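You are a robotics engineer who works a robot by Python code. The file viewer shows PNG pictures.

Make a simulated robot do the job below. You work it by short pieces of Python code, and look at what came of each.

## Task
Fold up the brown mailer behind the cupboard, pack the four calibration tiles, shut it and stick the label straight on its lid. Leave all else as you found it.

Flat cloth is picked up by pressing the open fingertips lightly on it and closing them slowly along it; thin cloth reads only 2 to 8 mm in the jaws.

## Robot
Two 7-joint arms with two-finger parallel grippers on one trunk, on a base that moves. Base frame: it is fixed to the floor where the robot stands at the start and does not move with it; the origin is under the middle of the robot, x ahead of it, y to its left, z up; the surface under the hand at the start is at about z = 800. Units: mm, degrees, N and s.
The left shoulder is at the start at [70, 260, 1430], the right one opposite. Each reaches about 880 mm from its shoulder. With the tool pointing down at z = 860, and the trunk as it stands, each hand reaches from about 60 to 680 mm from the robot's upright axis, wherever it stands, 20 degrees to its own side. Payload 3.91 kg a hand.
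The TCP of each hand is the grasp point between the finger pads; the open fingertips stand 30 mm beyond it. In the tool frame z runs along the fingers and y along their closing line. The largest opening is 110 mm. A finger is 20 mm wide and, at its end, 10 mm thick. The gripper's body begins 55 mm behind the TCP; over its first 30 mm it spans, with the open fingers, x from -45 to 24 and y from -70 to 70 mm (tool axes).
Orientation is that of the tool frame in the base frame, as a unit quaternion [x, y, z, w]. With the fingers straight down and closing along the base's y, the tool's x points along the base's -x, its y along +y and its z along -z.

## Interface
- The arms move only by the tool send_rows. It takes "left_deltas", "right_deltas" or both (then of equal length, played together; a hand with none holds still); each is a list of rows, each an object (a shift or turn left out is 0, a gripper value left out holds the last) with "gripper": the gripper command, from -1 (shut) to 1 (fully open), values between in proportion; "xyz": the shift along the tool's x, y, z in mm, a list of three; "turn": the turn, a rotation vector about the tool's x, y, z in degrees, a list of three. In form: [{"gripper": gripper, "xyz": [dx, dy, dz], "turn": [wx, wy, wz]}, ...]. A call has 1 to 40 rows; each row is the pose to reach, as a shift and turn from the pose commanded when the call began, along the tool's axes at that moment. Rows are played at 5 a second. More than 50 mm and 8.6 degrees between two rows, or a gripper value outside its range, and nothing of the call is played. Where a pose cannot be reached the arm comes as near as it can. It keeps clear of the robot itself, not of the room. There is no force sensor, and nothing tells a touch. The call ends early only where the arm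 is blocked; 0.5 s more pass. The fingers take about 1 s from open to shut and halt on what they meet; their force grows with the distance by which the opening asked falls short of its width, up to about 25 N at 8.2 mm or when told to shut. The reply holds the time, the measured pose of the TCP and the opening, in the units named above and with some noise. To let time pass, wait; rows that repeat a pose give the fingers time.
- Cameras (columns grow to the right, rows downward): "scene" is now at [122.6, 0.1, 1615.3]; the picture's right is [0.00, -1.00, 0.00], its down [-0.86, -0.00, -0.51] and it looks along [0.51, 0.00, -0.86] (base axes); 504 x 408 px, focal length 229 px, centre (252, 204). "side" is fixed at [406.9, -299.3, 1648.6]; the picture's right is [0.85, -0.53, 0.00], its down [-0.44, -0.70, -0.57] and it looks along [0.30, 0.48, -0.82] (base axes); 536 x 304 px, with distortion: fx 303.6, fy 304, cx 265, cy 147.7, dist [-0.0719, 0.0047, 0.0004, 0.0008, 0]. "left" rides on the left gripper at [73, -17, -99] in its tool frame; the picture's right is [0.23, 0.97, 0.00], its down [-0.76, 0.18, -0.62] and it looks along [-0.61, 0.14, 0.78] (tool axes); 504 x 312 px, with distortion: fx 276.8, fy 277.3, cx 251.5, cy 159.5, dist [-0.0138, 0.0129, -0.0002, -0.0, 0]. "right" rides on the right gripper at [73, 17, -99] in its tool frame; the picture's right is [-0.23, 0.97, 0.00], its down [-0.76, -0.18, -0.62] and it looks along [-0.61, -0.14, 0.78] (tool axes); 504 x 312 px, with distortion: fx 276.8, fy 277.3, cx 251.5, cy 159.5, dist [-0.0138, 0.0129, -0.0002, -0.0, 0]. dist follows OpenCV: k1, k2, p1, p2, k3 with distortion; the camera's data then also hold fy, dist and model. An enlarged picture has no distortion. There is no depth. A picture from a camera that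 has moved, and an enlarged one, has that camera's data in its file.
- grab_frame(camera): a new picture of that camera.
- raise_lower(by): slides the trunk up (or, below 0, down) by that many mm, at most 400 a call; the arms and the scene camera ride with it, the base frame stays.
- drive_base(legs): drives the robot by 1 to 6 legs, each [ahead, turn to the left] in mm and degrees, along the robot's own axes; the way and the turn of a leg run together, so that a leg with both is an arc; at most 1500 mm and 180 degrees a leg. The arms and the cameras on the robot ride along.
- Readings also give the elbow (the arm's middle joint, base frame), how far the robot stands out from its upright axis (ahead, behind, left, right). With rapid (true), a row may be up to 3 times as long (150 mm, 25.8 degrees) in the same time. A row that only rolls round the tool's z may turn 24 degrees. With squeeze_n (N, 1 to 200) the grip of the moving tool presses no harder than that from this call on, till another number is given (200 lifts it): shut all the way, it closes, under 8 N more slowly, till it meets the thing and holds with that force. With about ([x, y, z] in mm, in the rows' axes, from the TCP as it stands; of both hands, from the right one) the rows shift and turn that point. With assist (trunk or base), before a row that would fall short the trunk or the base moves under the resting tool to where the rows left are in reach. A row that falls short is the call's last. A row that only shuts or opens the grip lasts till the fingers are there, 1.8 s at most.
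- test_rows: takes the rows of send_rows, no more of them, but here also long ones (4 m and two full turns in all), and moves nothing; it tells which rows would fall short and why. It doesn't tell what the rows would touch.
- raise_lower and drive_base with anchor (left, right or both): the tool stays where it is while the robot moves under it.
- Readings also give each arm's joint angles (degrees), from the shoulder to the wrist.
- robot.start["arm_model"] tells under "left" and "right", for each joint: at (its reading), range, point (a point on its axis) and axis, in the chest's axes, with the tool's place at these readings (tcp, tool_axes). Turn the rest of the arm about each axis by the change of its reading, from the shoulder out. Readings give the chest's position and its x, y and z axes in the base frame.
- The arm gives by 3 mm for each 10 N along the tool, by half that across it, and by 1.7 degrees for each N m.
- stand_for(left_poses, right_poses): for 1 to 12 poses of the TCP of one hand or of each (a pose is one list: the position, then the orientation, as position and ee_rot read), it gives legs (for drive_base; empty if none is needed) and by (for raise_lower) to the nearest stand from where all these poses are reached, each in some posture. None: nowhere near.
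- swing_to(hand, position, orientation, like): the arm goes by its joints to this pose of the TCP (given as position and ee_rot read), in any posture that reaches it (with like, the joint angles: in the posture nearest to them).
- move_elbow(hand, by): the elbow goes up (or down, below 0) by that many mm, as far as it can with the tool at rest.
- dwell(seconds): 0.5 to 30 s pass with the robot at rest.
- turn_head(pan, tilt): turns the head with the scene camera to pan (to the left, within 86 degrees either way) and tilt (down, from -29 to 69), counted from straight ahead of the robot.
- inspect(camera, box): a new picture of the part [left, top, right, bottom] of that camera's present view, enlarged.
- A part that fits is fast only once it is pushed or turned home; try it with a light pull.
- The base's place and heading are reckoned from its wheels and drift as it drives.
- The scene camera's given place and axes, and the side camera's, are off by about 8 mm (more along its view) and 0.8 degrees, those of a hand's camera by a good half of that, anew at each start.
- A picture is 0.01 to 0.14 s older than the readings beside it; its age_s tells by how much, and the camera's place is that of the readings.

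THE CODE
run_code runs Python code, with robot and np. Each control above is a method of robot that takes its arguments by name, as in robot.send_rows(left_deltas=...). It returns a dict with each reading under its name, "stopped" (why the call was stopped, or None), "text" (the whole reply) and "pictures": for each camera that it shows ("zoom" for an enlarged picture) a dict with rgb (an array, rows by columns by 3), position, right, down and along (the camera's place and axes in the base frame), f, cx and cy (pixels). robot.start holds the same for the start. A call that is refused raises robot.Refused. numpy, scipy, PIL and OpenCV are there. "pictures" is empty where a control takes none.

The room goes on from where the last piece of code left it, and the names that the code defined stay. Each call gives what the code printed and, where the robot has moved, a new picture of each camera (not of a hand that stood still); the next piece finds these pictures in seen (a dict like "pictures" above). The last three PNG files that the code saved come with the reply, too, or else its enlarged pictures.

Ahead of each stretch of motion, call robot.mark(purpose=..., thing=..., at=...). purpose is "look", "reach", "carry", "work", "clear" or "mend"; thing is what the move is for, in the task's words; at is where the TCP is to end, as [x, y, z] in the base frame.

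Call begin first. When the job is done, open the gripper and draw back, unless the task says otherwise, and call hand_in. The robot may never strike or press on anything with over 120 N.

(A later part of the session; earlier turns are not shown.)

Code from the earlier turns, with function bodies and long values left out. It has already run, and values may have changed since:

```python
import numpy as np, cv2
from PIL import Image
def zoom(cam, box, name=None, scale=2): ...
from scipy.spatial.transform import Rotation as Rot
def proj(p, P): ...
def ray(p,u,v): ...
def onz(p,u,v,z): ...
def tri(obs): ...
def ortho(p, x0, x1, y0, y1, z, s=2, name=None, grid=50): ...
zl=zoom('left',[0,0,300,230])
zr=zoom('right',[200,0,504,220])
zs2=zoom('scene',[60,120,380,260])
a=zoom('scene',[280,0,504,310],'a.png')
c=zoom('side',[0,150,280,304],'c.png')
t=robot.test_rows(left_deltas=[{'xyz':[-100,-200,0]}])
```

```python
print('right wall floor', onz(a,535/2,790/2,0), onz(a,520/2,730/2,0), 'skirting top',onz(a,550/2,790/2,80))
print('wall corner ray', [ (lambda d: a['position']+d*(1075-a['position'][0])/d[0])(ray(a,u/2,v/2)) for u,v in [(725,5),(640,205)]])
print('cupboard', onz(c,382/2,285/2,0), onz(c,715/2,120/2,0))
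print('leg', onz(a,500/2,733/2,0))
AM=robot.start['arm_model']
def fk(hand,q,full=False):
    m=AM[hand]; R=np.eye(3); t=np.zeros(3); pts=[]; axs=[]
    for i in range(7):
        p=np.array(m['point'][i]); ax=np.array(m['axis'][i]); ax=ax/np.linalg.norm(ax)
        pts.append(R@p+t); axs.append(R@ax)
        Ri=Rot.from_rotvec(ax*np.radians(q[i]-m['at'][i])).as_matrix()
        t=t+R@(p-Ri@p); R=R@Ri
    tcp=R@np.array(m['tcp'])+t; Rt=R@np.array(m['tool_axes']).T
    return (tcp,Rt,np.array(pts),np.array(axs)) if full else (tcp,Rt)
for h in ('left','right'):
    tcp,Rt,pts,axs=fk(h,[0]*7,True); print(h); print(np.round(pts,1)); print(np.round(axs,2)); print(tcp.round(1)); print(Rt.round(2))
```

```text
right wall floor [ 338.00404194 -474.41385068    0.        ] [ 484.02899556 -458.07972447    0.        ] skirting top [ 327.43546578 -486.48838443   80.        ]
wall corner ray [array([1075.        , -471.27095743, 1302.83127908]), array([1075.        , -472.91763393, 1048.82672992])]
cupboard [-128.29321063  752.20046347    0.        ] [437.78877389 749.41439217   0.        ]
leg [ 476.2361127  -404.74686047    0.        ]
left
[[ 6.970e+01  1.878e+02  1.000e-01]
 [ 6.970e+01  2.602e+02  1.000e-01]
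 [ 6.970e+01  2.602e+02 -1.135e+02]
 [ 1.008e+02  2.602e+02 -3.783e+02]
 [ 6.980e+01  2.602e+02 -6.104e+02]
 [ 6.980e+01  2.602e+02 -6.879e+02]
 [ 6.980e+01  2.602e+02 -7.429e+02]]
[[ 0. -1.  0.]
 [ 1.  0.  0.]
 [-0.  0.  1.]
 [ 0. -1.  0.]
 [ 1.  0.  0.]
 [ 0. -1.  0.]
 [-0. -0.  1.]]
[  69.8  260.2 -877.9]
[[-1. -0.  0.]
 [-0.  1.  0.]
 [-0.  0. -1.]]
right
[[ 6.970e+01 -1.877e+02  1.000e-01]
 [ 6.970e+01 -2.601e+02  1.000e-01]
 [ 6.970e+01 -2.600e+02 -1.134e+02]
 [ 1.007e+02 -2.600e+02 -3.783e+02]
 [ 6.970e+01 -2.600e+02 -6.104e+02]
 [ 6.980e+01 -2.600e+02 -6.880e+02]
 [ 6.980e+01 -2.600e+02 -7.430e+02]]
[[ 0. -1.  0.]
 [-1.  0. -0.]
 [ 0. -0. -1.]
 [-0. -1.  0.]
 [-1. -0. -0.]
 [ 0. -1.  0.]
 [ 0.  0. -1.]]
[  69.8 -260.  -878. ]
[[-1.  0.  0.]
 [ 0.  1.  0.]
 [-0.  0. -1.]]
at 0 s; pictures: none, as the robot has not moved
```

```python
from scipy.optimize import least_squares
RNG={h:np.array(AM[h]['range']) for h in AM}
R0=np.array([[-1,0,0],[0,1,0],[0,0,-1.]])
def Rz(a): return Rot.from_euler('z',a,degrees=True).as_matrix()
def Rx(a): return Rot.from_euler('x',a,degrees=True).as_matrix()
def Ry(a): return Rot.from_euler('y',a,degrees=True).as_matrix()
def chest(stand):
    x,y,hd,z=stand; return np.array([x,y,z]),Rz(hd)
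def ik_track(hand,q,poses,stand,margin=4):
    c,Rc=chest(stand); q=np.array(q,float); out=[]
    lo=RNG[hand][:,0]+margin; hi=RNG[hand][:,1]-margin
    for P,R in poses:
        Pc=Rc.T@(np.asarray(P)-c); Rr=Rc.T@R
        for it in range(40):
            tcp,Rt,pts,axs=fk(hand,q,True)
            e=np.r_[Pc-tcp, 200*Rot.from_matrix(Rr@Rt.T).as_rotvec()]
            if np.linalg.norm(e)<0.1: break
            J=np.r_[np.cross(axs,tcp-pts).T,200*axs.T]
            w=np.ones(7)
            for k in range(4):
                Jw=J*w; dq=np.degrees(w*(Jw.T@np.linalg.solve(Jw@Jw.T+25*np.eye(6),e)))
                bad=((q+dq<lo)&(dq<0))|((q+dq>hi)&(dq>0))
                if not (bad&(w>0.05)).any(): break
                w[bad]=0.01
            s=min(1,5/np.abs(dq).max()); q=np.clip(q+s*dq,lo,hi)
        tcp,Rt,pts,axs=fk(hand,q,True)
        out.append((q.copy(),Rc@pts[3]+c,np.linalg.norm(e),pts@Rc.T+c))
    return out
def swivels(hand,P,R,stand,n=60,seed=0):
    c,Rc=chest(stand); rng=np.random.default_rng(seed); sols=[]
    for i in range(n):
        q0=RNG[hand][:,0]+(RNG[hand][:,1]-RNG[hand][:,0])*rng.uniform(.15,.85,7)
        o=ik_track(hand,q0,[(P,R)]*2,stand)[-1]
        if o[2]<1: sols.append(o)
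    return sols
def lin(A,B,n):
    (P0,Ra),(P1,Rb)=A,B; rv=Rot.from_matrix(Rb@Ra.T).as_rotvec()
    return [(np.array(P0)+(np.array(P1)-np.array(P0))*t, Rot.from_rotvec(rv*t).as_matrix()@Ra) for t in np.linspace(0,1,n+1)[1:]]
qL0=robot.start['left_joint angles']; qR0=robot.start['right_joint angles']
RY=Rz(90)@R0
keysR=[('front start',[508,-45,832],RY),('front end',[600,-45,880],RY),('lid start',[840,-100,832],RY),('lid mid',[775,-100,980],RY),('lid end',[560,-100,1000],RY),
 ('ear',[690,-220,870],Rx(45)@RY),('side start',[600,-197,832],R0),('side top',[600,-50,970],R0),('side end',[600,-95,850],R0),('tile',[890,-325,840],Rz(40)@R0),('drop',[600,0,840],R0),('label',[530,-345,880],Ry(-80)@R0)]
for stand in [(200,0,0,1430),(200,0,0,1350),(230,0,0,1400),(200,60,12,1400)]:
    print(stand); q=qR0; tcp,Rt=fk('right',q); c,Rc=chest(stand); cur=(Rc@tcp+c,Rc@Rt)
    for nm,P,R in keysR:
        o=ik_track('right',q,lin(cur,(P,R),12),stand); q=o[-1][0]; cur=(P,R)
        print('  ',nm,q.round(0),o[-1][1].round(0),'err',round(o[-1][2],1),'min elbow y',round(min(k[1][1] for k in o)))
```

```text
(200, 0, 0, 1430)
   front start [  64.   -4. -134.   90.  -48.  -26.   95.] [ 597. -211. 1244.] err 0.0 min elbow y -401
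   front end [  73.   -2. -130.   86.  -49.  -14.   89.] [ 624. -222. 1299.] err 0.1 min elbow y -222
   lid start [  61.  -11. -143.   16.  -37.   26.   57.] [ 580. -167. 1232.] err 35.1 min elbow y -224
   lid mid [  82.    4. -119.   64.  -60.    5.   64.] [ 643. -258. 1362.] err 0.0 min elbow y -258
   lid end [  81.   11. -117.  116.  -68.  -21.  104.] [ 639. -302. 1354.] err 0.0 min elbow y -310
   ear [  57.   37. -112.   67.  -17.   28.   36.] [ 534. -463. 1248.] err 0.0 min elbow y -475
   side start [ 49.  27. -95.  85. -61. -33. 141.] [ 534. -404. 1199.] err 0.0 min elbow y -483
   side top [ 63.  10. -93.  94. -80. -25. 168.] [ 606. -298. 1258.] err 22.1 min elbow y -397
   side end [ 52.  13. -97.  81. -67. -34. 153.] [ 564. -316. 1197.] err 0.0 min elbow y -316
   tile [  62.    8. -126.   14.  -39.   21.   79.] [ 596. -288. 1238.] err 53.6 min elbow y -340
   drop [  54.   -2. -104.   67.  -64.  -28.  157.] [ 571. -214. 1203.] err 0.1 min elbow y -283
   label [ -3.  40. -85.  81.  80.  -4.  49.] [ 256. -477. 1119.] err 0.0 min elbow y -479
(200, 0, 0, 1350)
   front start [  72.   -3. -128.  105.  -58.  -26.  106.] [ 622. -217. 1216.] err 0.0 min elbow y -402
   front end [  81.    0. -124.   99.  -58.  -14.   97.] [ 641. -238. 1273.] err 0.0 min elbow y -238
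   lid start [  72.  -10. -142.   27.  -45.   29.   59.] [ 613. -173. 1214.] err 10.0 min elbow y -246
   lid mid [  83.    9. -100.   70.  -77.   -2.   62.] [ 645. -287. 1300.] err 0.0 min elbow y -287
   lid end [  85.   13. -104.  126.  -80.  -13.  113.] [ 644. -313. 1312.] err 0.0 min elbow y -329
   ear [ 59.  45. -97.  83. -33.  20.  35.] [ 516. -506. 1199.] err 0.0 min elbow y -510
   side start [ 56.  30. -93. 100. -74. -32. 156.] [ 555. -421. 1157.] err 0.0 min elbow y -518
   side top [ 74.  13. -94. 101. -80. -12. 168.] [ 630. -312. 1243.] err 49.3 min elbow y -411
   side end [ 59.  15. -94.  95. -80. -31. 168.] [ 588. -328. 1155.] err 2.1 min elbow y -328
   tile [  70.    8. -124.   15.  -51.   25.   75.] [ 618. -288. 1202.] err 28.7 min elbow y -372
   drop [ 57.   0. -93.  80. -80. -31. 168.] [ 588. -232. 1145.] err 2.1 min elbow y -332
   label [  54.   41. -126.  125.  -53. -111.  168.] [ 504. -489. 1159.] err 106.9 min elbow y -489
(230, 0, 0, 1400)
   front start [  65.   -4. -132.   99.  -54.  -31.  103.] [ 631. -209. 1222.] err 0.0 min elbow y -403
   front end [  75.   -1. -128.   96.  -54.  -19.   96.] [ 659. -228. 1282.] err 0.1 min elbow y -228
   lid start [  66.  -11. -142.   24.  -43.   26.   58.] [ 626. -169. 1228.] err 8.4 min elbow y -239
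   lid mid [  86.    7. -118.   78.  -61.    2.   72.] [ 676. -282. 1359.] err 0.0 min elbow y -282
   lid end [  84.    8. -117.  125.  -70.  -20.  115.] [ 675. -287. 1349.] err 0.0 min elbow y -310
   ear [  59.   43. -111.   81.  -18.   21.   37.] [ 549. -496. 1239.] err 0.0 min elbow y -501
   side start [  53.   29. -100.   97.  -64.  -35.  152.] [ 573. -417. 1188.] err 0.0 min elbow y -509
   side top [ 64.  13. -92. 102. -80. -22. 168.] [ 636. -318. 1234.] err 45.4 min elbow y -409
   side end [ 51.  15. -93.  92. -76. -38. 163.] [ 590. -327. 1164.] err 0.0 min elbow y -327
   tile [  65.   10. -114.   17.  -50.   16.   70.] [ 635. -299. 1226.] err 28.1 min elbow y -373
   drop [ 48.   1. -89.  76. -78. -41. 161.] [ 581. -234. 1146.] err 0.0 min elbow y -337
   label [  53.   28. -143.  111.  -31. -111.  168.] [ 559. -422. 1175.] err 111.2 min elbow y -422
(200, 60, 12, 1400)
   front start [  65.   16. -133.  110.  -48.  -39.  100.] [ 658. -193. 1223.] err 0.0 min elbow y -262
   front end [  76.   20. -130.  107.  -49.  -25.   94.] [ 684. -215. 1290.] err 0.1 min elbow y -215
   lid start [  71.   14. -135.   45.  -40.   17.   59.] [ 674. -174. 1258.] err 0.0 min elbow y -230
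   lid mid [  92.   29. -129.   91.  -52.    1.   74.] [ 692. -266. 1391.] err 0.0 min elbow y -266
   lid end [  90.   28. -131.  135.  -59.  -28.  111.] [ 693. -261. 1380.] err 0.0 min elbow y -289
   ear [  60.   58. -123.   80.   -2.   29.   41.] [ 566. -443. 1276.] err 0.0 min elbow y -453
   side start [  58.   48. -114.  103.  -46.  -31.  150.] [ 598. -389. 1243.] err 0.0 min elbow y -458
   side top [ 58.  38. -84. 116. -80. -25. 168.] [ 630. -326. 1232.] err 42.1 min elbow y -383
   side end [ 44.  36. -84. 102. -73. -40. 160.] [ 587. -327. 1171.] err 0.0 min elbow y -327
   tile [  63.   26. -129.   18.  -40.   32.   80.] [ 649. -256. 1223.] err 15.8 min elbow y -364
   drop [ 50.  22. -93.  93. -72. -37. 168.] [ 618. -230. 1167.] err 0.1 min elbow y -325
   label [-26.  45. -60.  85.  80.   3.  54.] [ 265. -448. 1138.] err 0.0 min elbow y -464
at 0 s; pictures: none, as the robot has not moved
```

```python
np.set_printoptions(suppress=True,linewidth=160)
stand=(220,40,10,1400)
for nm,P,R in keysR:
    s=swivels('right',P,R,stand,n=40)
    s.sort(key=lambda o:o[0][2])
    print(nm,len(s))
    last=None
    for o in s:
        if last is None or abs(o[0][2]-last)>25:
            print('    ',o[0].round(0),o[1].round(0)); last=o[0][2]
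```

```text
front start 18
     [  69.    4. -142.  109.  -43.  -36.  109.] [ 674. -154. 1240.]
     [  54.   17. -116.  108.  -64.  -43.   98.] [ 637. -238. 1173.]
     [  3.  16. -67. 106.  75. -99. -87.] [ 379. -276. 1030.]
     [-15.   6. -26. 111. -13. -95. -41.] [ 270. -243. 1028.]
front end 17
     [  81.    9. -141.  108.  -41.  -23.  103.] [ 703. -176. 1316.]
     [  67.   20. -115.  106.  -63.  -30.   94.] [ 677. -247. 1244.]
     [   9.   14.  -52.  106.   58. -109.  -84.] [ 420. -261. 1035.]
     [  -4.    2.  -22.  109.    2. -105.  -60.] [ 338. -206. 1020.]
     [  -4.  -13.    4.  107.  -48. -107.  -38.] [ 321. -120. 1030.]
lid start 27
     [  71.   11. -131.   47.  -43.   13.   59.] [ 685. -192. 1256.]
     [ 62.  13. -99.  37. -59.  -5.  35.] [ 668. -202. 1220.]
     [ 55.  13. -70.  32. -65. -25.  17.] [ 654. -207. 1195.]
     [ 49.  13. -45.  33. -64. -45.   2.] [ 636. -214. 1170.]
     [ 40.   9. -17.  40. -55. -68. -19.] [ 600. -211. 1130.]
     [  37.  -10.    9.   43.   51.  -73. -131.] [ 567. -102. 1119.]
     [ 62. -16. 100.  38.  58.  -3. 166.] [ 643.  -74. 1223.]
     [ 72. -13. 138.  49.  38.  16. 139.] [ 666.  -81. 1265.]
lid mid 11
     [  98.   18. -143.   94.  -39.    4.   84.] [ 711. -241. 1424.]
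     [ 77.  30. -99.  89. -74. -11.  68.] [ 690. -306. 1316.]
lid end 10
     [  87.   22. -126.  136.  -64.  -28.  118.] [ 708. -259. 1362.]
ear 16
     [  60.   56. -122.   84.   -4.   25.   40.] [ 576. -467. 1271.]
     [ 44.  59. -91.  83. -25.  23.  29.] [ 538. -480. 1238.]
     [ 20.  52. -45.  79. -54.  13.  11.] [ 489. -467. 1174.]
side start 16
     [  65.   40. -126.  105.  -41.  -31.  158.] [ 638. -378. 1254.]
     [ 43.  46. -89. 104. -61. -38. 147.] [ 567. -418. 1191.]
     [ 26.  44. -61. 102. -74. -45. 140.] [ 514. -417. 1143.]
     [ -8.   8. -14. 104.  54. -98. -29.] [ 320. -256. 1024.]
     [-11.  -4.  14. 107. -15. -96.  10.] [ 291. -190. 1023.]
side top 2
     [  73.   22. -106.  120.  -78.  -25. -162.] [ 692. -259. 1287.]
side end 11
     [ 52.  31. -97. 103. -69. -38. 167.] [ 624. -323. 1186.]
     [  -1.   12.  -36.  105.   52. -102.   -5.] [ 365. -260. 1026.]
     [  -8.   -3.   -3.  107.  -21. -100.   33.] [ 307. -187. 1022.]
tile 14
     [  62.   19. -143.   13.  -34.   42.   91.] [ 658. -256. 1209.]
     [ 52.  23.  -5.   8. -34. -56. -15.] [ 648. -293. 1206.]
     [ 43.  12.  21.  29.  17. -72. -70.] [ 617. -248. 1151.]
drop 11
     [  75.    2. -140.   96.  -41.  -20. -168.] [ 687. -136. 1279.]
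     [  6.   4. -46.  95.  51. -99.   5.] [ 392. -201. 1025.]
     [ -2.  -2. -20.  98. -21. -98.  51.] [ 348. -175. 1022.]
label 15
     [-27.  43. -60.  88.  79.   5.  49.] [ 260. -461. 1131.]
     [-38.  36. -34.  92.  58.  15.  42.] [ 195. -438. 1135.]
     [-45.  20.  -4.  96.  27.  23.  28.] [ 128. -371. 1128.]
     [-43.   4.  22.  96.  -8.  25.  13.] [ 107. -279. 1105.]
     [-32. -10.  51.  94. -43.  20.  -2.] [ 146. -191. 1070.]
     [-15. -17.  82.  89. -74.   8. -15.] [ 228. -142. 1041.]
     [147. 140. 134.  90.  68.  11.  46.] [ 225. -452. 1134.]
at 0 s; pictures: none, as the robot has not moved
```

```python
def show_track(hand,q,keys,stand,n=12):
    tcp,Rt=fk(hand,q); c,Rc=chest(stand); cur=(Rc@tcp+c,Rc@Rt)
    for nm,P,R in keys:
        o=ik_track(hand,q,lin(cur,(P,R),n),stand); q=o[-1][0]; cur=(P,R)
        ey=[k[1][1] for k in o]
        print('  ',nm.ljust(12),q.round(0),o[-1][1].round(0),'err',round(o[-1][2],1),'maxerr',round(max(k[2] for k in o),1),'elbow y',round(min(ey)),round(max(ey)))
    return q
keysR=[('lid start',[838,-101,832],Rz(72)@R0),('lid mid',[785,-105,955],Ry(-10)@Rx(12)@RY),('lid up',[640,-112,1010],Ry(-20)@Rx(25)@RY),('lid end',[545,-112,985],Ry(-20)@Rx(25)@RY),
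 ('front above',[508,-65,920],RY),('front start',[508,-65,832],RY),('front end',[600,-65,880],RY),
 ('f ear',[500,-160,870],R0),('b ear',[700,-175,860],Rx(45)@RY),('b ear end',[625,-95,860],Rx(45)@Rz(60)@R0),('side start',[600,-197,832],R0),('side top',[600,-50,970],R0),('side end',[600,-95,850],R0),('tile',[890,-325,840],Rz(40)@R0),('drop',[600,0,840],R0),('label',[530,-345,880],Ry(-80)@R0)]
for stand in [(250,0,0,1430),(220,0,0,1430)]:
    print(stand); show_track('right',[15,1,3,85,0,-101,-4],keysR,stand)
```

```text
(250, 0, 0, 1430)
   lid start    [ 40.  -8. -19.  29. -18. -68. -36.] [ 582. -200. 1162.] err 0.0 maxerr 0.1 elbow y -263 -200
   lid mid      [ 19. -15.  10.  85. -51. -95. -47.] [ 468. -168. 1093.] err 0.0 maxerr 0.1 elbow y -221 -168
   lid up       [  -8.  -19.   -6.  126.   30. -101. -123.] [ 300. -134. 1072.] err 0.0 maxerr 0.1 elbow y -155 -134
   lid end      [ -24.  -19.  -12.  133.   46.  -94. -139.] [ 205. -131. 1092.] err 0.0 maxerr 0.1 elbow y -134 -131
   front above  [  -5.    9.  -50.  116.    8. -107.  -47.] [ 309. -297. 1052.] err 0.0 maxerr 0.1 elbow y -308 -156
   front start  [ -7.   8. -48. 101.   8. -90. -50.] [ 294. -289. 1052.] err 0.0 maxerr 0.1 elbow y -297 -289
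   front end    [  1.   1. -37.  99.   6. -99. -59.] [ 348. -246. 1052.] err 0.0 maxerr 0.0 elbow y -285 -246
   f ear        [-11.  17. -47. 115.  38. -96.  11.] [ 271. -351. 1065.] err 0.0 maxerr 0.0 elbow y -351 -255
   b ear        [  22.  -18.   37.   71.   50. -106. -168.] [ 477. -158. 1100.] err 0.0 maxerr 17.2 elbow y -320 -138
   b ear end    [   9.  -19.   13.   79.   80. -111. -150.] [ 405. -143. 1079.] err 20.0 maxerr 20.0 elbow y -155 -143
   side start   [ -3.   2. -27.  94.  61. -91. -33.] [ 329. -260. 1051.] err 0.0 maxerr 16.0 elbow y -260 -138
   side top     [   3.   -0.  -39.  112.    3. -111.   36.] [ 361. -238. 1053.] err 13.7 maxerr 13.7 elbow y -320 -238
   side end     [ -2.   1. -30.  96.  -0. -94.  31.] [ 332. -253. 1051.] err 0.0 maxerr 8.3 elbow y -253 -234
   tile         [ 44.   4.   5.  24.   2. -66. -49.] [ 604. -290. 1180.] err 11.1 maxerr 11.1 elbow y -303 -243
   drop         [  6.  -8. -51.  79.  52. -89.  -1.] [ 378. -181. 1064.] err 0.0 maxerr 0.1 elbow y -272 -181
   label        [-22.  36. -57.  86.  65.  12.  41.] [ 213. -462. 1126.] err 0.0 maxerr 0.0 elbow y -463 -220
(220, 0, 0, 1430)
   lid start    [ 45. -12. -11.  17.   1. -62. -57.] [ 573. -177. 1191.] err 9.9 maxerr 9.9 elbow y -263 -177
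   lid mid      [ 21. -13.   1.  82. -16. -93. -72.] [ 449. -177. 1095.] err 0.0 maxerr 0.0 elbow y -197 -177
   lid up       [  -3.  -19.   -5.  121.   31. -101. -124.] [ 301. -136. 1072.] err 0.0 maxerr 0.1 elbow y -170 -136
   lid end      [ -19.  -19.  -10.  130.   43.  -95. -136.] [ 204. -132. 1083.] err 0.0 maxerr 0.1 elbow y -134 -132
   front above  [  -0.    8.  -51.  113.   17. -107.  -55.] [ 306. -291. 1052.] err 0.0 maxerr 0.0 elbow y -299 -158
   front start  [ -5.   5. -46.  97.  17. -90. -61.] [ 280. -271. 1051.] err 0.0 maxerr 0.0 elbow y -290 -271
   front end    [  4.  -1. -37.  95.  15. -99. -67.] [ 343. -237. 1055.] err 0.1 maxerr 0.1 elbow y -268 -237
   f ear        [ -6.  16. -48. 111.  49. -98.   1.] [ 272. -341. 1059.] err 0.0 maxerr 0.0 elbow y -341 -246
   b ear        [  27.  -18.   41.   63.   49. -102. -167.] [ 478. -165. 1115.] err 0.0 maxerr 14.8 elbow y -309 -138
   b ear end    [  15.  -19.   17.   73.   80. -111. -153.] [ 410. -145. 1089.] err 17.6 maxerr 17.6 elbow y -160 -145
   side start   [ -3.   0.  -7.  94. -16. -90.  24.] [ 298. -258. 1051.] err 0.0 maxerr 18.8 elbow y -258 -140
   side top     [   5.   -4.  -33.  108.   -2. -111.   35.] [ 346. -217. 1057.] err 11.6 maxerr 11.6 elbow y -254 -213
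   side end     [  1.  -1. -28.  92.  -1. -93.  28.] [ 325. -241. 1053.] err 0.0 maxerr 6.1 elbow y -241 -217
   tile         [ 46.   5.   4.  22.  -1. -63. -46.] [ 580. -292. 1188.] err 29.7 maxerr 29.7 elbow y -292 -237
   drop         [  9. -13. -45.  73.  55. -87.  -9.] [ 365. -156. 1073.] err 0.0 maxerr 11.4 elbow y -275 -156
   label        [-28.  29. -34.  89.  44.  17.  31.] [ 151. -429. 1120.] err 0.0 maxerr 0.0 elbow y -429 -191
at 0 s; pictures: none, as the robot has not moved
```

```python
st0=(1,-0.7,0,1429.7)
tgt=([590,-110,930],Rz(72)@R0)
sols=[o for o in swivels('right',tgt[0],tgt[1],st0,n=80) if abs(o[0][2])<70]
sols.sort(key=lambda o:o[0][4])
for o in sols[::2]: print(o[0].round(0),o[1].round(0))
qg=ik_track('right',[35,-8,-15,45,-30,-80,-25],[tgt],st0)[-1][0]; print(qg.round(1))
for t in np.linspace(0,1,11):
    q=np.array(qR0)*(1-t)+qg*t; tcp,Rt,pts,_=fk('right',q,True); c,_r=chest(st0)
    print(round(t,1),(tcp+c).round(0),'z',Rt[:,2].round(2),'elbow',(pts[3]+c).round(0),'wrist',(pts[5]+c).round(0))
```

```text
[ 56.   2. -54.  36. -76. -46.  35.] [ 396. -247. 1235.]
[ 57.   2. -54.  36. -76. -45.  36.] [ 397. -247. 1236.]
[ 57.   2. -56.  36. -76. -43.  37.] [ 398. -247. 1238.]
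[ 52.   1. -39.  37. -76. -59.  27.] [ 385. -245. 1217.]
[ 48.  -1. -27.  39. -73. -69.  20.] [ 372. -241. 1199.]
[ 46.  -2. -21.  41. -71. -75.  15.] [ 363. -237. 1188.]
[ 42.  -4. -13.  45. -65. -83.   5.] [ 347. -229. 1171.]
[ 40.  -5. -10.  48. -60. -87.  -1.] [ 337. -224. 1161.]
[ 36.  -7.  -7.  54. -47. -91. -15.] [ 318. -214. 1146.]
[ 36.  -7.  -7.  55. -45. -92. -18.] [ 315. -213. 1144.]
[ 34.  -7.  -8.  58. -33. -93. -28.] [ 305. -207. 1136.]
[ 33.  -8.  -8.  59. -29. -94. -32.] [ 302. -206. 1134.]
[ 32.  -8. -11.  61. -11. -94. -47.] [ 293. -200. 1128.]
[ 35. -13. -19.  54.  46. -91. -96.] [ 304. -168. 1145.]
[ 34.4  -7.3  -7.5  57.2 -36.8 -92.8 -24.9]
0.0 [ 585. -271. 1021.] z [ 0. -0. -1.] elbow [ 421. -403. 1392.] wrist [ 585. -270. 1211.]
0.1 [ 619. -197. 1022.] z [ 0.16  0.1  -0.98] elbow [ 425. -380. 1365.] wrist [ 590. -215. 1209.]
0.2 [ 647. -132. 1032.] z [ 0.29  0.18 -0.94] elbow [ 426. -358. 1337.] wrist [ 591. -167. 1210.]
0.3 [ 670.  -81. 1047.] z [ 0.41  0.24 -0.88] elbow [ 423. -337. 1309.] wrist [ 592. -127. 1215.]
0.4 [ 688.  -49. 1062.] z [ 0.5   0.26 -0.83] elbow [ 416. -316. 1282.] wrist [ 593.  -98. 1219.]
0.5 [ 702.  -35. 1071.] z [ 0.56  0.23 -0.8 ] elbow [ 406. -296. 1255.] wrist [ 595.  -79. 1222.]
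0.6 [ 707.  -37. 1067.] z [ 0.57  0.18 -0.8 ] elbow [ 392. -277. 1229.] wrist [ 599.  -71. 1219.]
0.7 [ 703.  -52. 1049.] z [ 0.53  0.1  -0.84] elbow [ 376. -259. 1204.] wrist [ 602.  -71. 1209.]
0.8 [ 683.  -73. 1018.] z [ 0.42  0.04 -0.91] elbow [ 356. -242. 1180.] wrist [ 603.  -79. 1190.]
0.9 [646. -94. 976.] z [ 0.24 -0.   -0.97] elbow [ 333. -225. 1158.] wrist [ 600.  -93. 1160.]
1.0 [ 590. -110.  930.] z [ 0. -0. -1.] elbow [ 308. -209. 1138.] wrist [ 590. -110. 1120.]
at 0 s; pictures: none, as the robot has not moved
```

```python
def pose_of(r,h): return np.array(r[h+'_position'],float), Rot.from_quat(r[h+'_ee_rot']).as_matrix()
def box_edges(x0,x1,y0,y1,z0,z1):
    V=np.array([[x,y,z] for x in (x0,x1) for y in (y0,y1) for z in (z0,z1)],float)
    return [(V[i],V[j]) for i in range(8) for j in range(i+1,8) if bin(i^j).count('1')==1]
def grip_edges(op):
    h=op/2
    return box_edges(-10,10,h,h+10,0,30)+box_edges(-10,10,-h-10,-h,0,30)+box_edges(-45,24,-70,70,-85,-55)
def draw(p,segs,name=None,scale=2,col=(255,0,0),im=None):
    if im is None: im=cv2.resize(p['rgb'],None,fx=scale,fy=scale,interpolation=cv2.INTER_CUBIC)
    for A,B in segs:
        Ps=np.linspace(A,B,6)
        if (((Ps-p['position'])@p['along'])<5).any(): continue
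        uv=(proj(p,Ps)+0.5)*scale-0.5
        cv2.polylines(im,[np.clip(uv*8,-1e6,1e6).astype(np.int32)],False,col,1,cv2.LINE_AA,3)
    if name: Image.fromarray(im).save(name)
    return im
def world(segs,P,R): return [(P+R@A,P+R@B) for A,B in segs]
g=robot.grab_frame(camera='left'); print([k for k in g.keys()])
PL,RL=pose_of(robot.start,'left'); PR,RR=pose_of(robot.start,'right')
z=zoom('left',[0,0,504,312]); draw(z,world(grip_edges(110),PL,RL),'a.png')
z=zoom('right',[0,0,504,312]); draw(z,world(grip_edges(110),PR,RR),'b.png')
z=zoom('scene',[300,125,380,195]); draw(z,world(grip_edges(110),PR,RR),'c.png')
```

```text
['stopped', 'text', 'taken', 'pictures']
at 0 s; pictures: a.png, b.png, c.png
```

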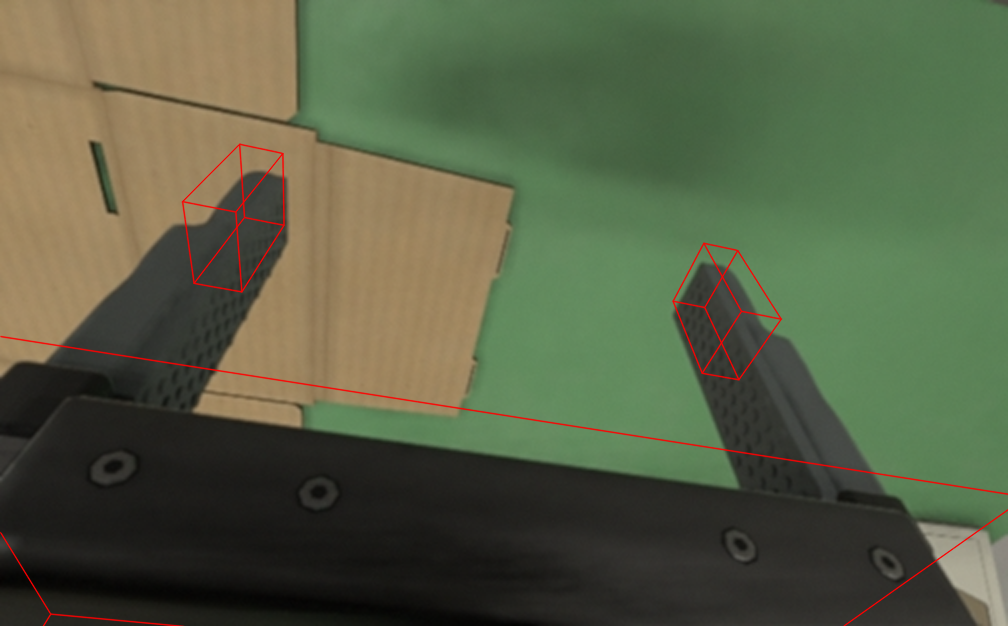

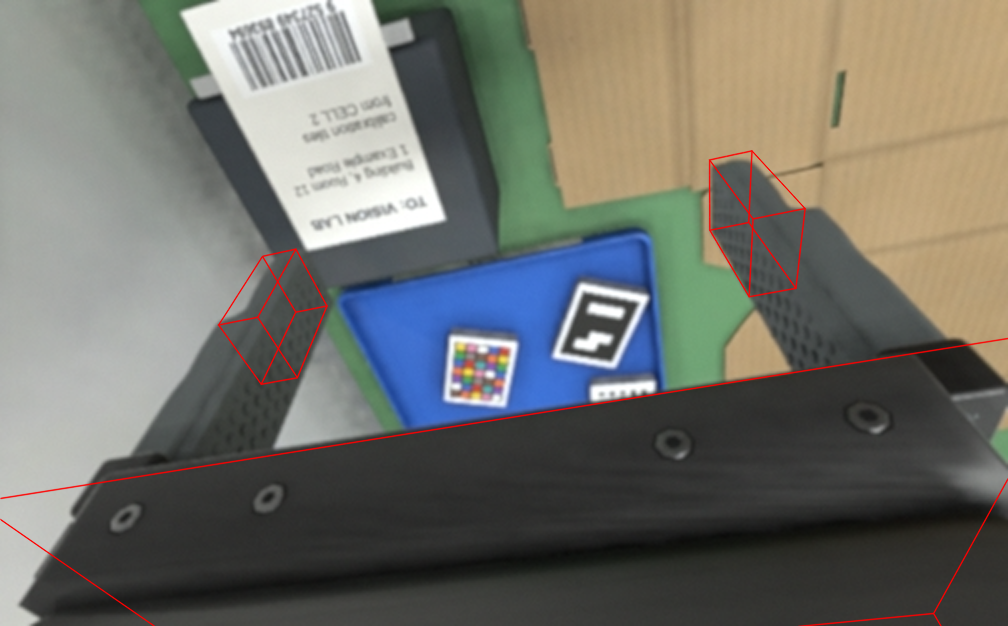

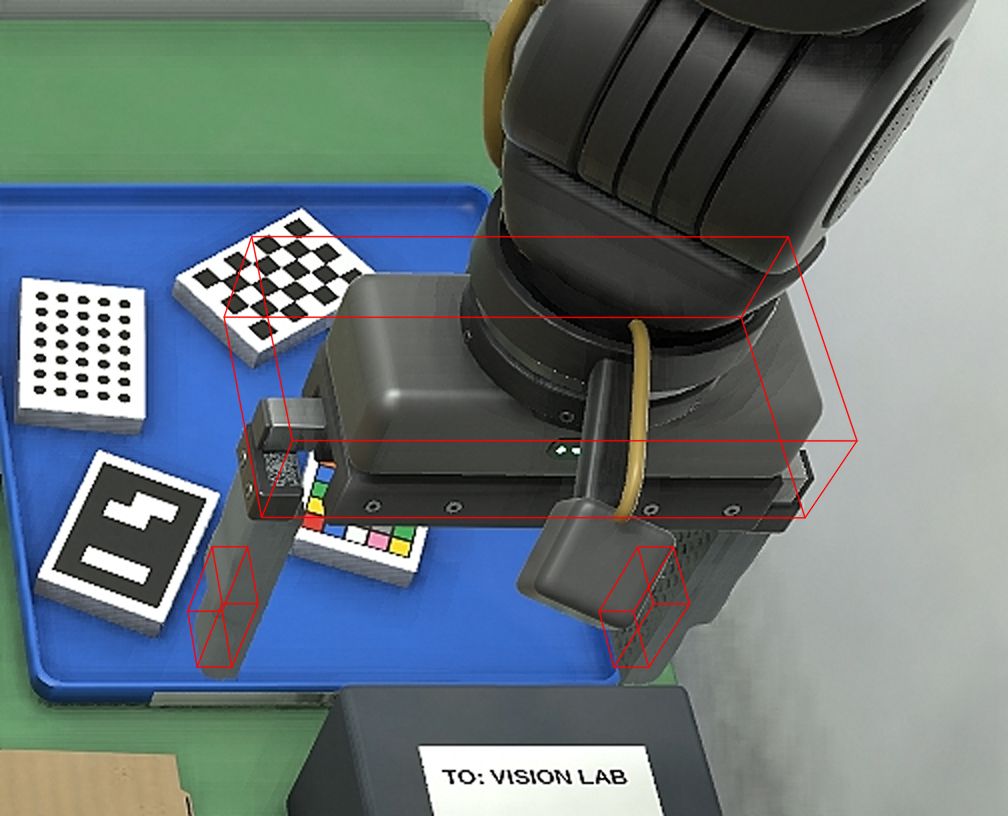

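```python
from scipy.interpolate import CubicSpline, PchipInterpolator
from scipy.spatial.transform import RotationSpline, Slerp
CMD={'left':(PL.copy(),R0.copy()),'right':(PR.copy(),R0.copy())}
GR={'left':110.,'right':110.}
LAST=robot.start
LOG=[]
def g_of(op): return float(np.clip(op/55.-1,-1,1))
def mkrows(h,poses):
    P0,Ra=CMD[h]; rows=[]
    for k in poses:
        P,R=k[0],k[1]
        row={'xyz':[float(v) for v in Ra.T@(np.asarray(P,float)-P0)],'turn':[float(v) for v in np.degrees(Rot.from_matrix(Ra.T@R).as_rotvec())]}
        if len(k)>2 and k[2] is not None: row['gripper']=g_of(k[2])
        rows.append(row)
    return rows
def pad(a,n): return list(a)+[a[-1]]*(n-len(a))
def report(r):
    for h in ('left','right'):
        P,R=pose_of(r,h); Pc,Rc=CMD[h]
        print(h,'at',P.round(1),'off cmd',(P-Pc).round(1),'rot off',np.degrees(Rot.from_matrix(R@Rc.T).as_rotvec()).round(1),'open',r[h+'_opening'],'q',np.round(r[h+'_joint angles']),'elbow',np.round(r[h+'_elbow']))
    print('t',r['t'],'stopped',r['stopped'],'chest',r['chest position'])
def test(left=None,right=None):
    kw={}; n=max(len(left or []),len(right or []))
    if left: kw['left_deltas']=mkrows('left',pad(left,n))
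    if right: kw['right_deltas']=mkrows('right',pad(right,n))
    t=robot.test_rows(**kw); return t['text']
def go(left=None,right=None,quiet=False,check=True,**kw):
    global LAST
    n=max(len(left or []),len(right or [])); a={}
    if check:
        t=test(left,right)
        if 'every row is in reach' not in t: raise RuntimeError(t)
    if left: left=pad(left,n); a['left_deltas']=mkrows('left',left)
    if right: right=pad(right,n); a['right_deltas']=mkrows('right',right)
    r=robot.send_rows(**a,**kw); LAST=r; LOG.append(r)
    for h,p in (('left',left),('right',right)):
        if p:
            CMD[h]=(np.array(p[-1][0],float),p[-1][1].copy())
            for k in p:
                if len(k)>2 and k[2] is not None: GR[h]=k[2]
    if not quiet or r['stopped']: report(r)
    if r['stopped']: print(r['text']); raise RuntimeError('stopped')
    return r
def path(h,keys,step=35,astep=7,n=None,start=None,ease=True):
    """smooth path from the commanded pose through keys (P,R[,opening])"""
    s0=start if start is not None else (CMD[h][0],CMD[h][1],GR[h])
    K=[s0]+list(keys); Ps=np.array([k[0] for k in K],float); Rs=Rot.from_matrix(np.array([k[1] for k in K]))
    ops=[s0[2]]
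    for k in keys: ops.append(k[2] if len(k)>2 and k[2] is not None else ops[-1])
    d=[max(np.linalg.norm(Ps[i+1]-Ps[i])/step,np.degrees((Rs[i+1]*Rs[i].inv()).magnitude())/astep,abs(ops[i+1]-ops[i])/25,0.3) for i in range(len(K)-1)]
    T=np.r_[0,np.cumsum(d)]; fP=PchipInterpolator(T,Ps); fR=Slerp(T,Rs)
    m=n or int(np.ceil(T[-1]*(1.2 if ease else 1)))
    while True:
        u=np.linspace(0,1,m+1)[1:]
        if ease: u=0.65*u+0.35*(u*u*(3-2*u))
        ts=np.clip(u*T[-1],0,T[-1]); out=[(fP(t),fR(t).as_matrix(),float(np.interp(t,T,ops))) for t in ts]
        al=[s0]+out
        if all(np.linalg.norm(al[i+1][0]-al[i][0])<49 and np.degrees(Rot.from_matrix(al[i+1][1]@al[i][1].T).magnitude())<8.4 for i in range(m)): return out
        m+=1
# ---- mailer model: u ahead, v left, origin at the middle of the base
def mirror(poly): return [(u,-v) for u,v in poly]
D2=76.5; W2=119.3
def panels():
    P={}
    P['base']=(None,None,None,[(-D2,-W2),(D2,-W2),(D2,W2),(-D2,W2)])
    P['front']=('base',(-D2,0),(0,1),[(-D2,-116.8),(-D2,116.8),(-151,116.8),(-151,-116.8)])
    P['back']=('base',(D2,0),(0,-1),[(D2,-116.8),(D2,116.8),(150,116.8),(150,-116.8)])
    P['lid']=('back',(150,0),(0,-1),[(150,-109.5),(150,109.5),(298,109.5),(298,-109.5)])
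    P['tuck']=('lid',(298,0),(0,-1),[(298,-105),(298,105),(350,105),(363,100),(368,87),(368,-87),(363,-100),(350,-105)])
    for s,nm in ((1,'L'),(-1,'R')):
        f=(lambda p:p) if s==1 else mirror
        P['fear'+nm]=('front',(0,s*116.8),(s,0),f([(-79.5,116.8),(-79.5,185),(-83,189),(-133,189),(-146,165),(-149,116.8)]))
        P['bear'+nm]=('back',(0,s*116.8),(s,0),f([(79,116.8),(79,185),(83,189),(132,189),(144.5,165),(148,116.8)]))
        P['flap'+nm]=('lid',(0,s*109.5),(s,0),f([(152,109.5),(154,121),(161,134),(175,147),(193,161),(215,174.3),(269,174.3),(291,109.5)]))
        P['out'+nm]=('base',(0,s*W2),(s,0),f([(-77.7,W2),(77.7,W2),(77.7,195.3),(-77.7,195.3)]))
        P['rim'+nm]=('out'+nm,(0,s*195.3),(s,0),f([(-73.7,195.3),(73.7,195.3),(73.5,201.7),(-73.5,201.7)]))
        P['in'+nm]=('rim'+nm,(0,s*201.7),(s,0),f([(-73.5,201.7),(73.5,201.7),(70.5,274.5),(54,274.5),(53,277),(27,277),(26,274.5),(-26,274.5),(-27,277),(-53,277),(-54,274.5),(-70.5,274.5)]))
    return P
PAN=panels()
BOX=dict(c=np.array([603.,23.,801.]),yaw=0.)
def frames(ang,box=None):
    box=box or BOX; F={'base':(Rz(box['yaw']),np.array(box['c'],float))}
    for nm,(par,p,ax,poly) in PAN.items():
        if par is None: continue
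        R,t=F[par]; Ri=Rot.from_rotvec(np.radians(ang.get(nm,0))*np.array([ax[0],ax[1],0.])).as_matrix(); p3=np.array([p[0],p[1],0.])
        F[nm]=(R@Ri,t+R@(p3-Ri@p3))
    return F
def pt(nm,u,v,ang,w=0,box=None):
    R,t=frames(ang,box)[nm]; return t+R@np.array([u,v,w],float)
def box_segs(ang,box=None,only=None):
    F=frames(ang,box); S=[]
    for nm,(par,p,ax,poly) in PAN.items():
        if only and nm not in only: continue
        R,t=F[nm]; V=[t+R@np.array([u,v,0.]) for u,v in poly]
        S+=[(V[i],V[(i+1)%len(V)]) for i in range(len(V))]
    return S
z=zoom('scene',[170,130,330,250]); draw(z,box_segs({},dict(c=[600,20.4,802],yaw=0.1)),'a.png')
z=zoom('left',[0,0,300,230]); draw(z,box_segs({}),'b.png')
z=zoom('right',[200,0,504,220]); draw(z,box_segs({}),'c.png')
```

```text
at 0 s; pictures: a.png, b.png, c.png
```

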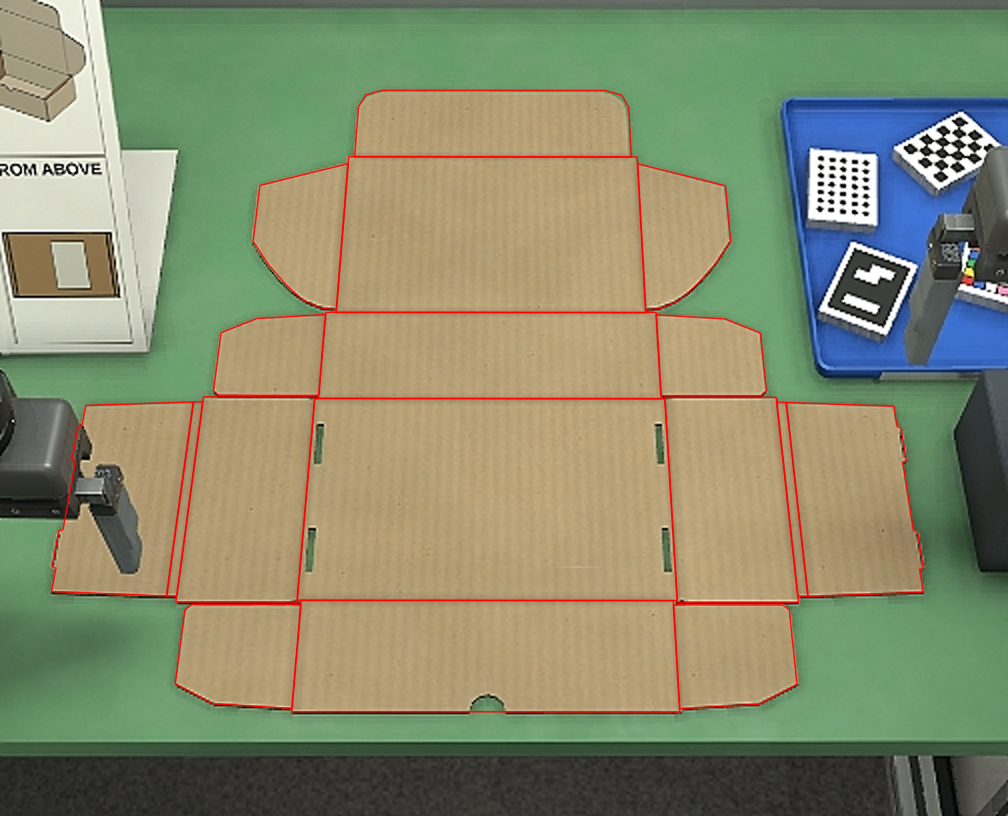

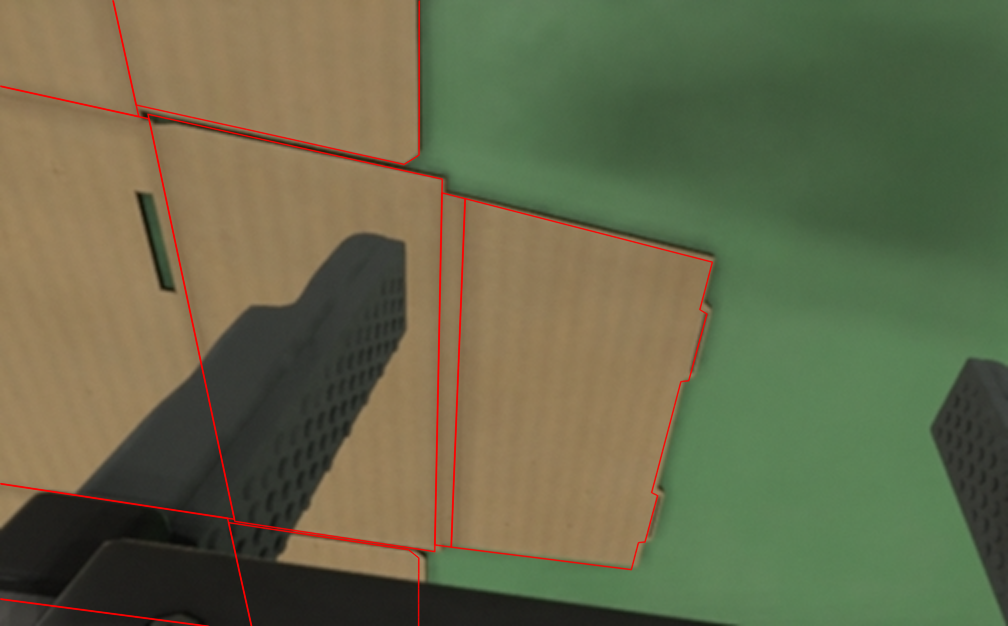

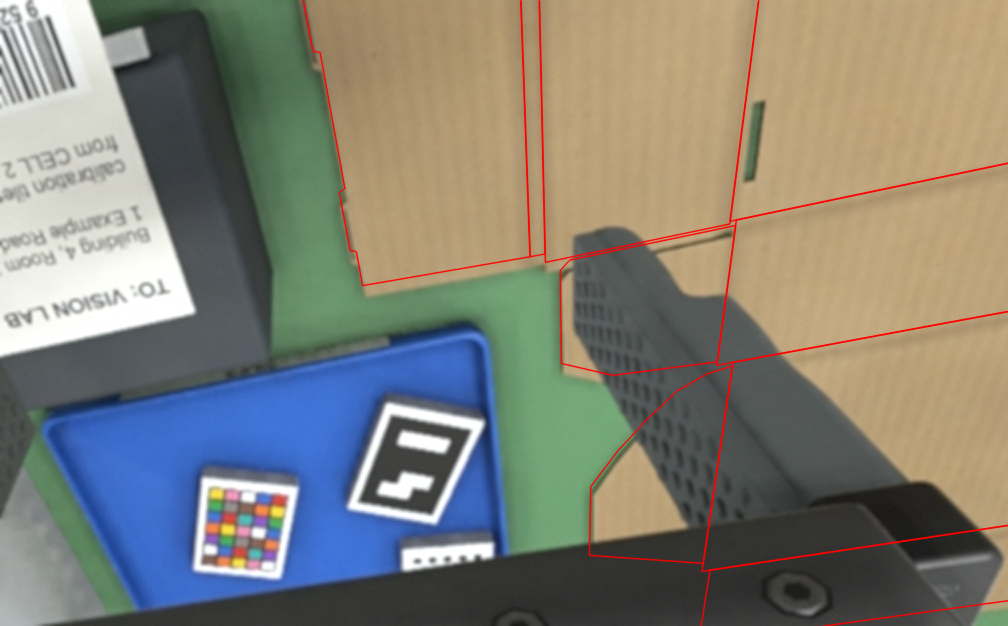

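```python
ZT=800.0
def tool_from(xt,pitch=0,zhint=(0,0,-1)):
    xt=np.array(xt,float); xt/=np.linalg.norm(xt); z=np.array(zhint,float); z=z-(z@xt)*xt; z/=np.linalg.norm(z)
    return np.stack([xt,np.cross(z,xt),z],1)@Rx(pitch)
def lid_pose(th,delta,ov,pitch,box=None,zt=None,v=-127.,op=110):
    box=box or BOX; zt=ZT if zt is None else zt
    L=291-(abs(v)-109.5)*0.3395-D2-delta; t=np.radians(th); Rb=Rz(box['yaw'])
    Q=Rb@np.array([D2+L*np.cos(t),v,L*np.sin(t)])+np.array([box['c'][0],box['c'][1],zt])
    R=Rb@tool_from([-0.3215*np.cos(t),-0.947,-0.3215*np.sin(t)],pitch)
    Q=Q+R[:,2]*ov
    return (Q-R@np.array([0,-op/2,30.]),R,op)
P,R,_=lid_pose(0,0,0,10); print(P,R.round(2))
SW=[(0,2,0,-1.5),(15,4,0,-1.5),(30,5,0,0),(45,7,0,0),(60,7,8,4),(75,7,15,10),(90,7,22,15),(105,7,25,20),(120,10,25,25)]
M=np.diag([1,-1,1.])
for dx in (230,245,260):
    ks=[lid_pose(*s) for s in SW]
    ks=[(M@(k[0]-[dx,0,0]),M@k[1]@M) for k in ks]
    ks=[(np.array([590,110,930.]),ks[0][1])]+ks
    print(dx,test(left=ks))
print(test(left=[(np.array([590-245,75,880.]),Ry(-40)@R0),(np.array([590-245,75,830.]),Ry(-40)@R0)]))
CAL0=dict(sceneR=zoom('scene',[305,160,365,200]),sceneL=zoom('scene',[170,190,210,225]),sideL=zoom('side',[180,130,225,170]),sideR=zoom('side',[290,230,350,290]))
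```

```text
[831.83650728 -84.91293449 819.99358282] [[-0.32 -0.93  0.16]
 [-0.95  0.32 -0.06]
 [ 0.   -0.17 -0.98]]
230 left hand would fall short: row 2 (row 2: the arm is stretched; short by 9.0 mm and 0.0 degrees; another posture of the arm reaches the last pose; with assist the robot looks for a place from which the rows are in reach)
245 every row is in reach
260 left hand would fall short: row 5, 6, 7, 8, 9, 10 (row 5: the arm would meet the robot's body; short by 54.0 mm and 5.0 degrees; another posture of the arm reaches the last pose; with assist the robot looks for a place from which the rows are in reach)
every row is in reach
at 0 s; pictures: scene, side, 039_zoom.png, 040_zoom.png, 041_zoom.png
```

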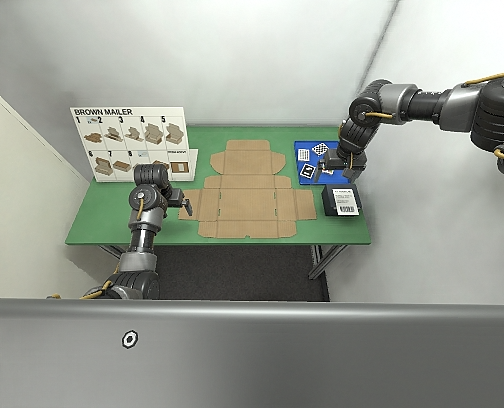

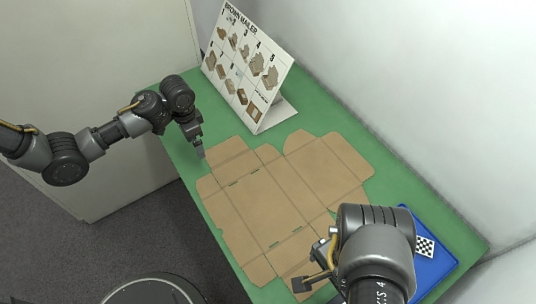

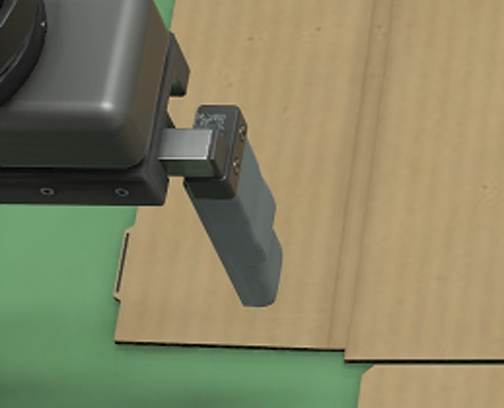

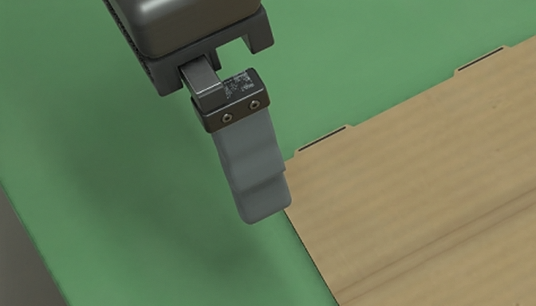

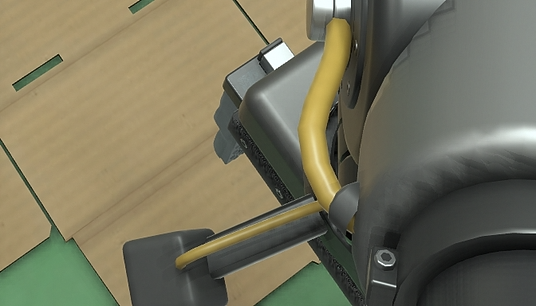

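```python
def lid_pose(th,delta,ov,pitch,rollf=1.,box=None,zt=None,v=-127.,op=110):
    box=box or BOX; zt=ZT if zt is None else zt
    L=291-(abs(v)-109.5)*0.3395-D2-delta; t=np.radians(th); Rb=Rz(box['yaw'])
    Q=Rb@np.array([D2+L*np.cos(t),v,L*np.sin(t)])+np.array([box['c'][0],box['c'][1],zt])
    R=Rb@tool_from([-0.3215*max(np.cos(t),0),-0.947,-0.3215*np.sin(t)*rollf],pitch)
    Q=Q+R[:,2]*ov
    return (Q-R@np.array([0,-op/2,30.]),R,op)
VAR={'tilt':[(0,2,0,-1.5),(15,4,0,-1.5),(30,5,0,0),(45,7,0,0),(60,7,8,4),(75,7,15,10),(90,7,22,15),(105,7,25,20),(120,10,25,25)],
'pitch':[(0,2,0,-1.5),(15,4,0,-1.5),(30,5,0,0,.9),(45,7,0,0,.7),(60,7,8,4,.5),(75,7,15,12,.3),(90,7,22,22,.2),(105,7,25,35,.1),(120,10,25,48,0)]}
for nm,S in VAR.items():
  for dx in (235,245,255,265,280):
    ks=[lid_pose(*s) for s in S]
    kr=[(np.array([590,-110,930.]),ks[0][1])]+[(k[0]-[dx,0,0],k[1]) for k in ks]
    kl=[(M@k[0],M@k[1]@M) for k in kr]
    print(nm,dx,'| down:',test(left=kl)[:130],'| up:',test(right=kr)[:130])
```

```text
tilt 235 | down: left hand would fall short: row 2 (row 2: the arm is stretched; short by 4.0 mm and 0.0 degrees; another posture of the arm reache | up: right hand would fall short: row 2 (row 2: joint 3 at its end (1 is at the shoulder); short by 34.0 mm and 0.0 degrees; another po
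tilt 245 | down: left hand would fall short: row 10 (row 10: joint 5 at its end (1 is at the shoulder); short by 7.0 mm and 1.0 degrees; another po | up: right hand would fall short: row 2, 10 (row 2: joint 3 at its end (1 is at the shoulder); short by 23.0 mm and 0.0 degrees; anothe
tilt 255 | down: left hand would fall short: row 5, 6, 7, 8, 9, 10 (row 5: the arm would meet the robot's body; short by 45.0 mm and 5.0 degrees; a | up: right hand would fall short: row 2, 10 (row 2: joint 3 at its end (1 is at the shoulder); short by 12.0 mm and 0.0 degrees; anothe
tilt 265 | down: left hand would fall short: row 5, 6, 7, 8, 9, 10 (row 5: the arm would meet the robot's body; short by 54.0 mm and 5.0 degrees; a | up: right hand would fall short: row 10 (row 10: joint 3, 5 at its end (1 is at the shoulder); short by 18.0 mm and 2.0 degrees; anoth
tilt 280 | down: left hand would fall short: row 4, 5, 6, 7, 8, 9, 10 (row 4: the arm would meet the robot's body; short by 9.0 mm and 1.0 degrees; | up: right hand would fall short: row 10 (row 10: joint 3 at its end (1 is at the shoulder); short by 32.0 mm and 4.0 degrees; another 
pitch 235 | down: left hand would fall short: row 2, 9, 10 (row 2: the arm is stretched; short by 4.0 mm and 0.0 degrees; another posture of the arm | up: right hand would fall short: row 2, 9, 10 (row 2: joint 3 at its end (1 is at the shoulder); short by 34.0 mm and 0.0 degrees; ano
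pitch 245 | down: left hand would fall short: row 9, 10 (row 9: joint 3, 5 at its end (1 is at the shoulder); short by 15.0 mm and 4.0 degrees; anot | up: right hand would fall short: row 2, 9, 10 (row 2: joint 3 at its end (1 is at the shoulder); short by 23.0 mm and 0.0 degrees; ano
pitch 255 | down: left hand would fall short: row 5, 6, 7, 8, 9, 10 (row 5: the arm would meet the robot's body; short by 45.0 mm and 3.0 degrees; a | up: right hand would fall short: row 2, 9, 10 (row 2: joint 3 at its end (1 is at the shoulder); short by 12.0 mm and 0.0 degrees; ano
pitch 265 | down: left hand would fall short: row 5, 6, 7, 8, 9, 10 (row 5: the arm would meet the robot's body; short by 54.0 mm and 4.0 degrees; a | up: right hand would fall short: row 9, 10 (row 9: joint 3, 5 at its end (1 is at the shoulder); short by 22.0 mm and 6.0 degrees; ano
pitch 280 | down: left hand would fall short: row 4, 5, 6, 7, 8, 9, 10 (row 4: the arm would meet the robot's body; short by 9.0 mm and 1.0 degrees; | up: right hand would fall short: row 9, 10 (row 9: joint 3, 5 at its end (1 is at the shoulder); short by 28.0 mm and 7.0 degrees; ano
at 0 s; pictures: scene, side
```

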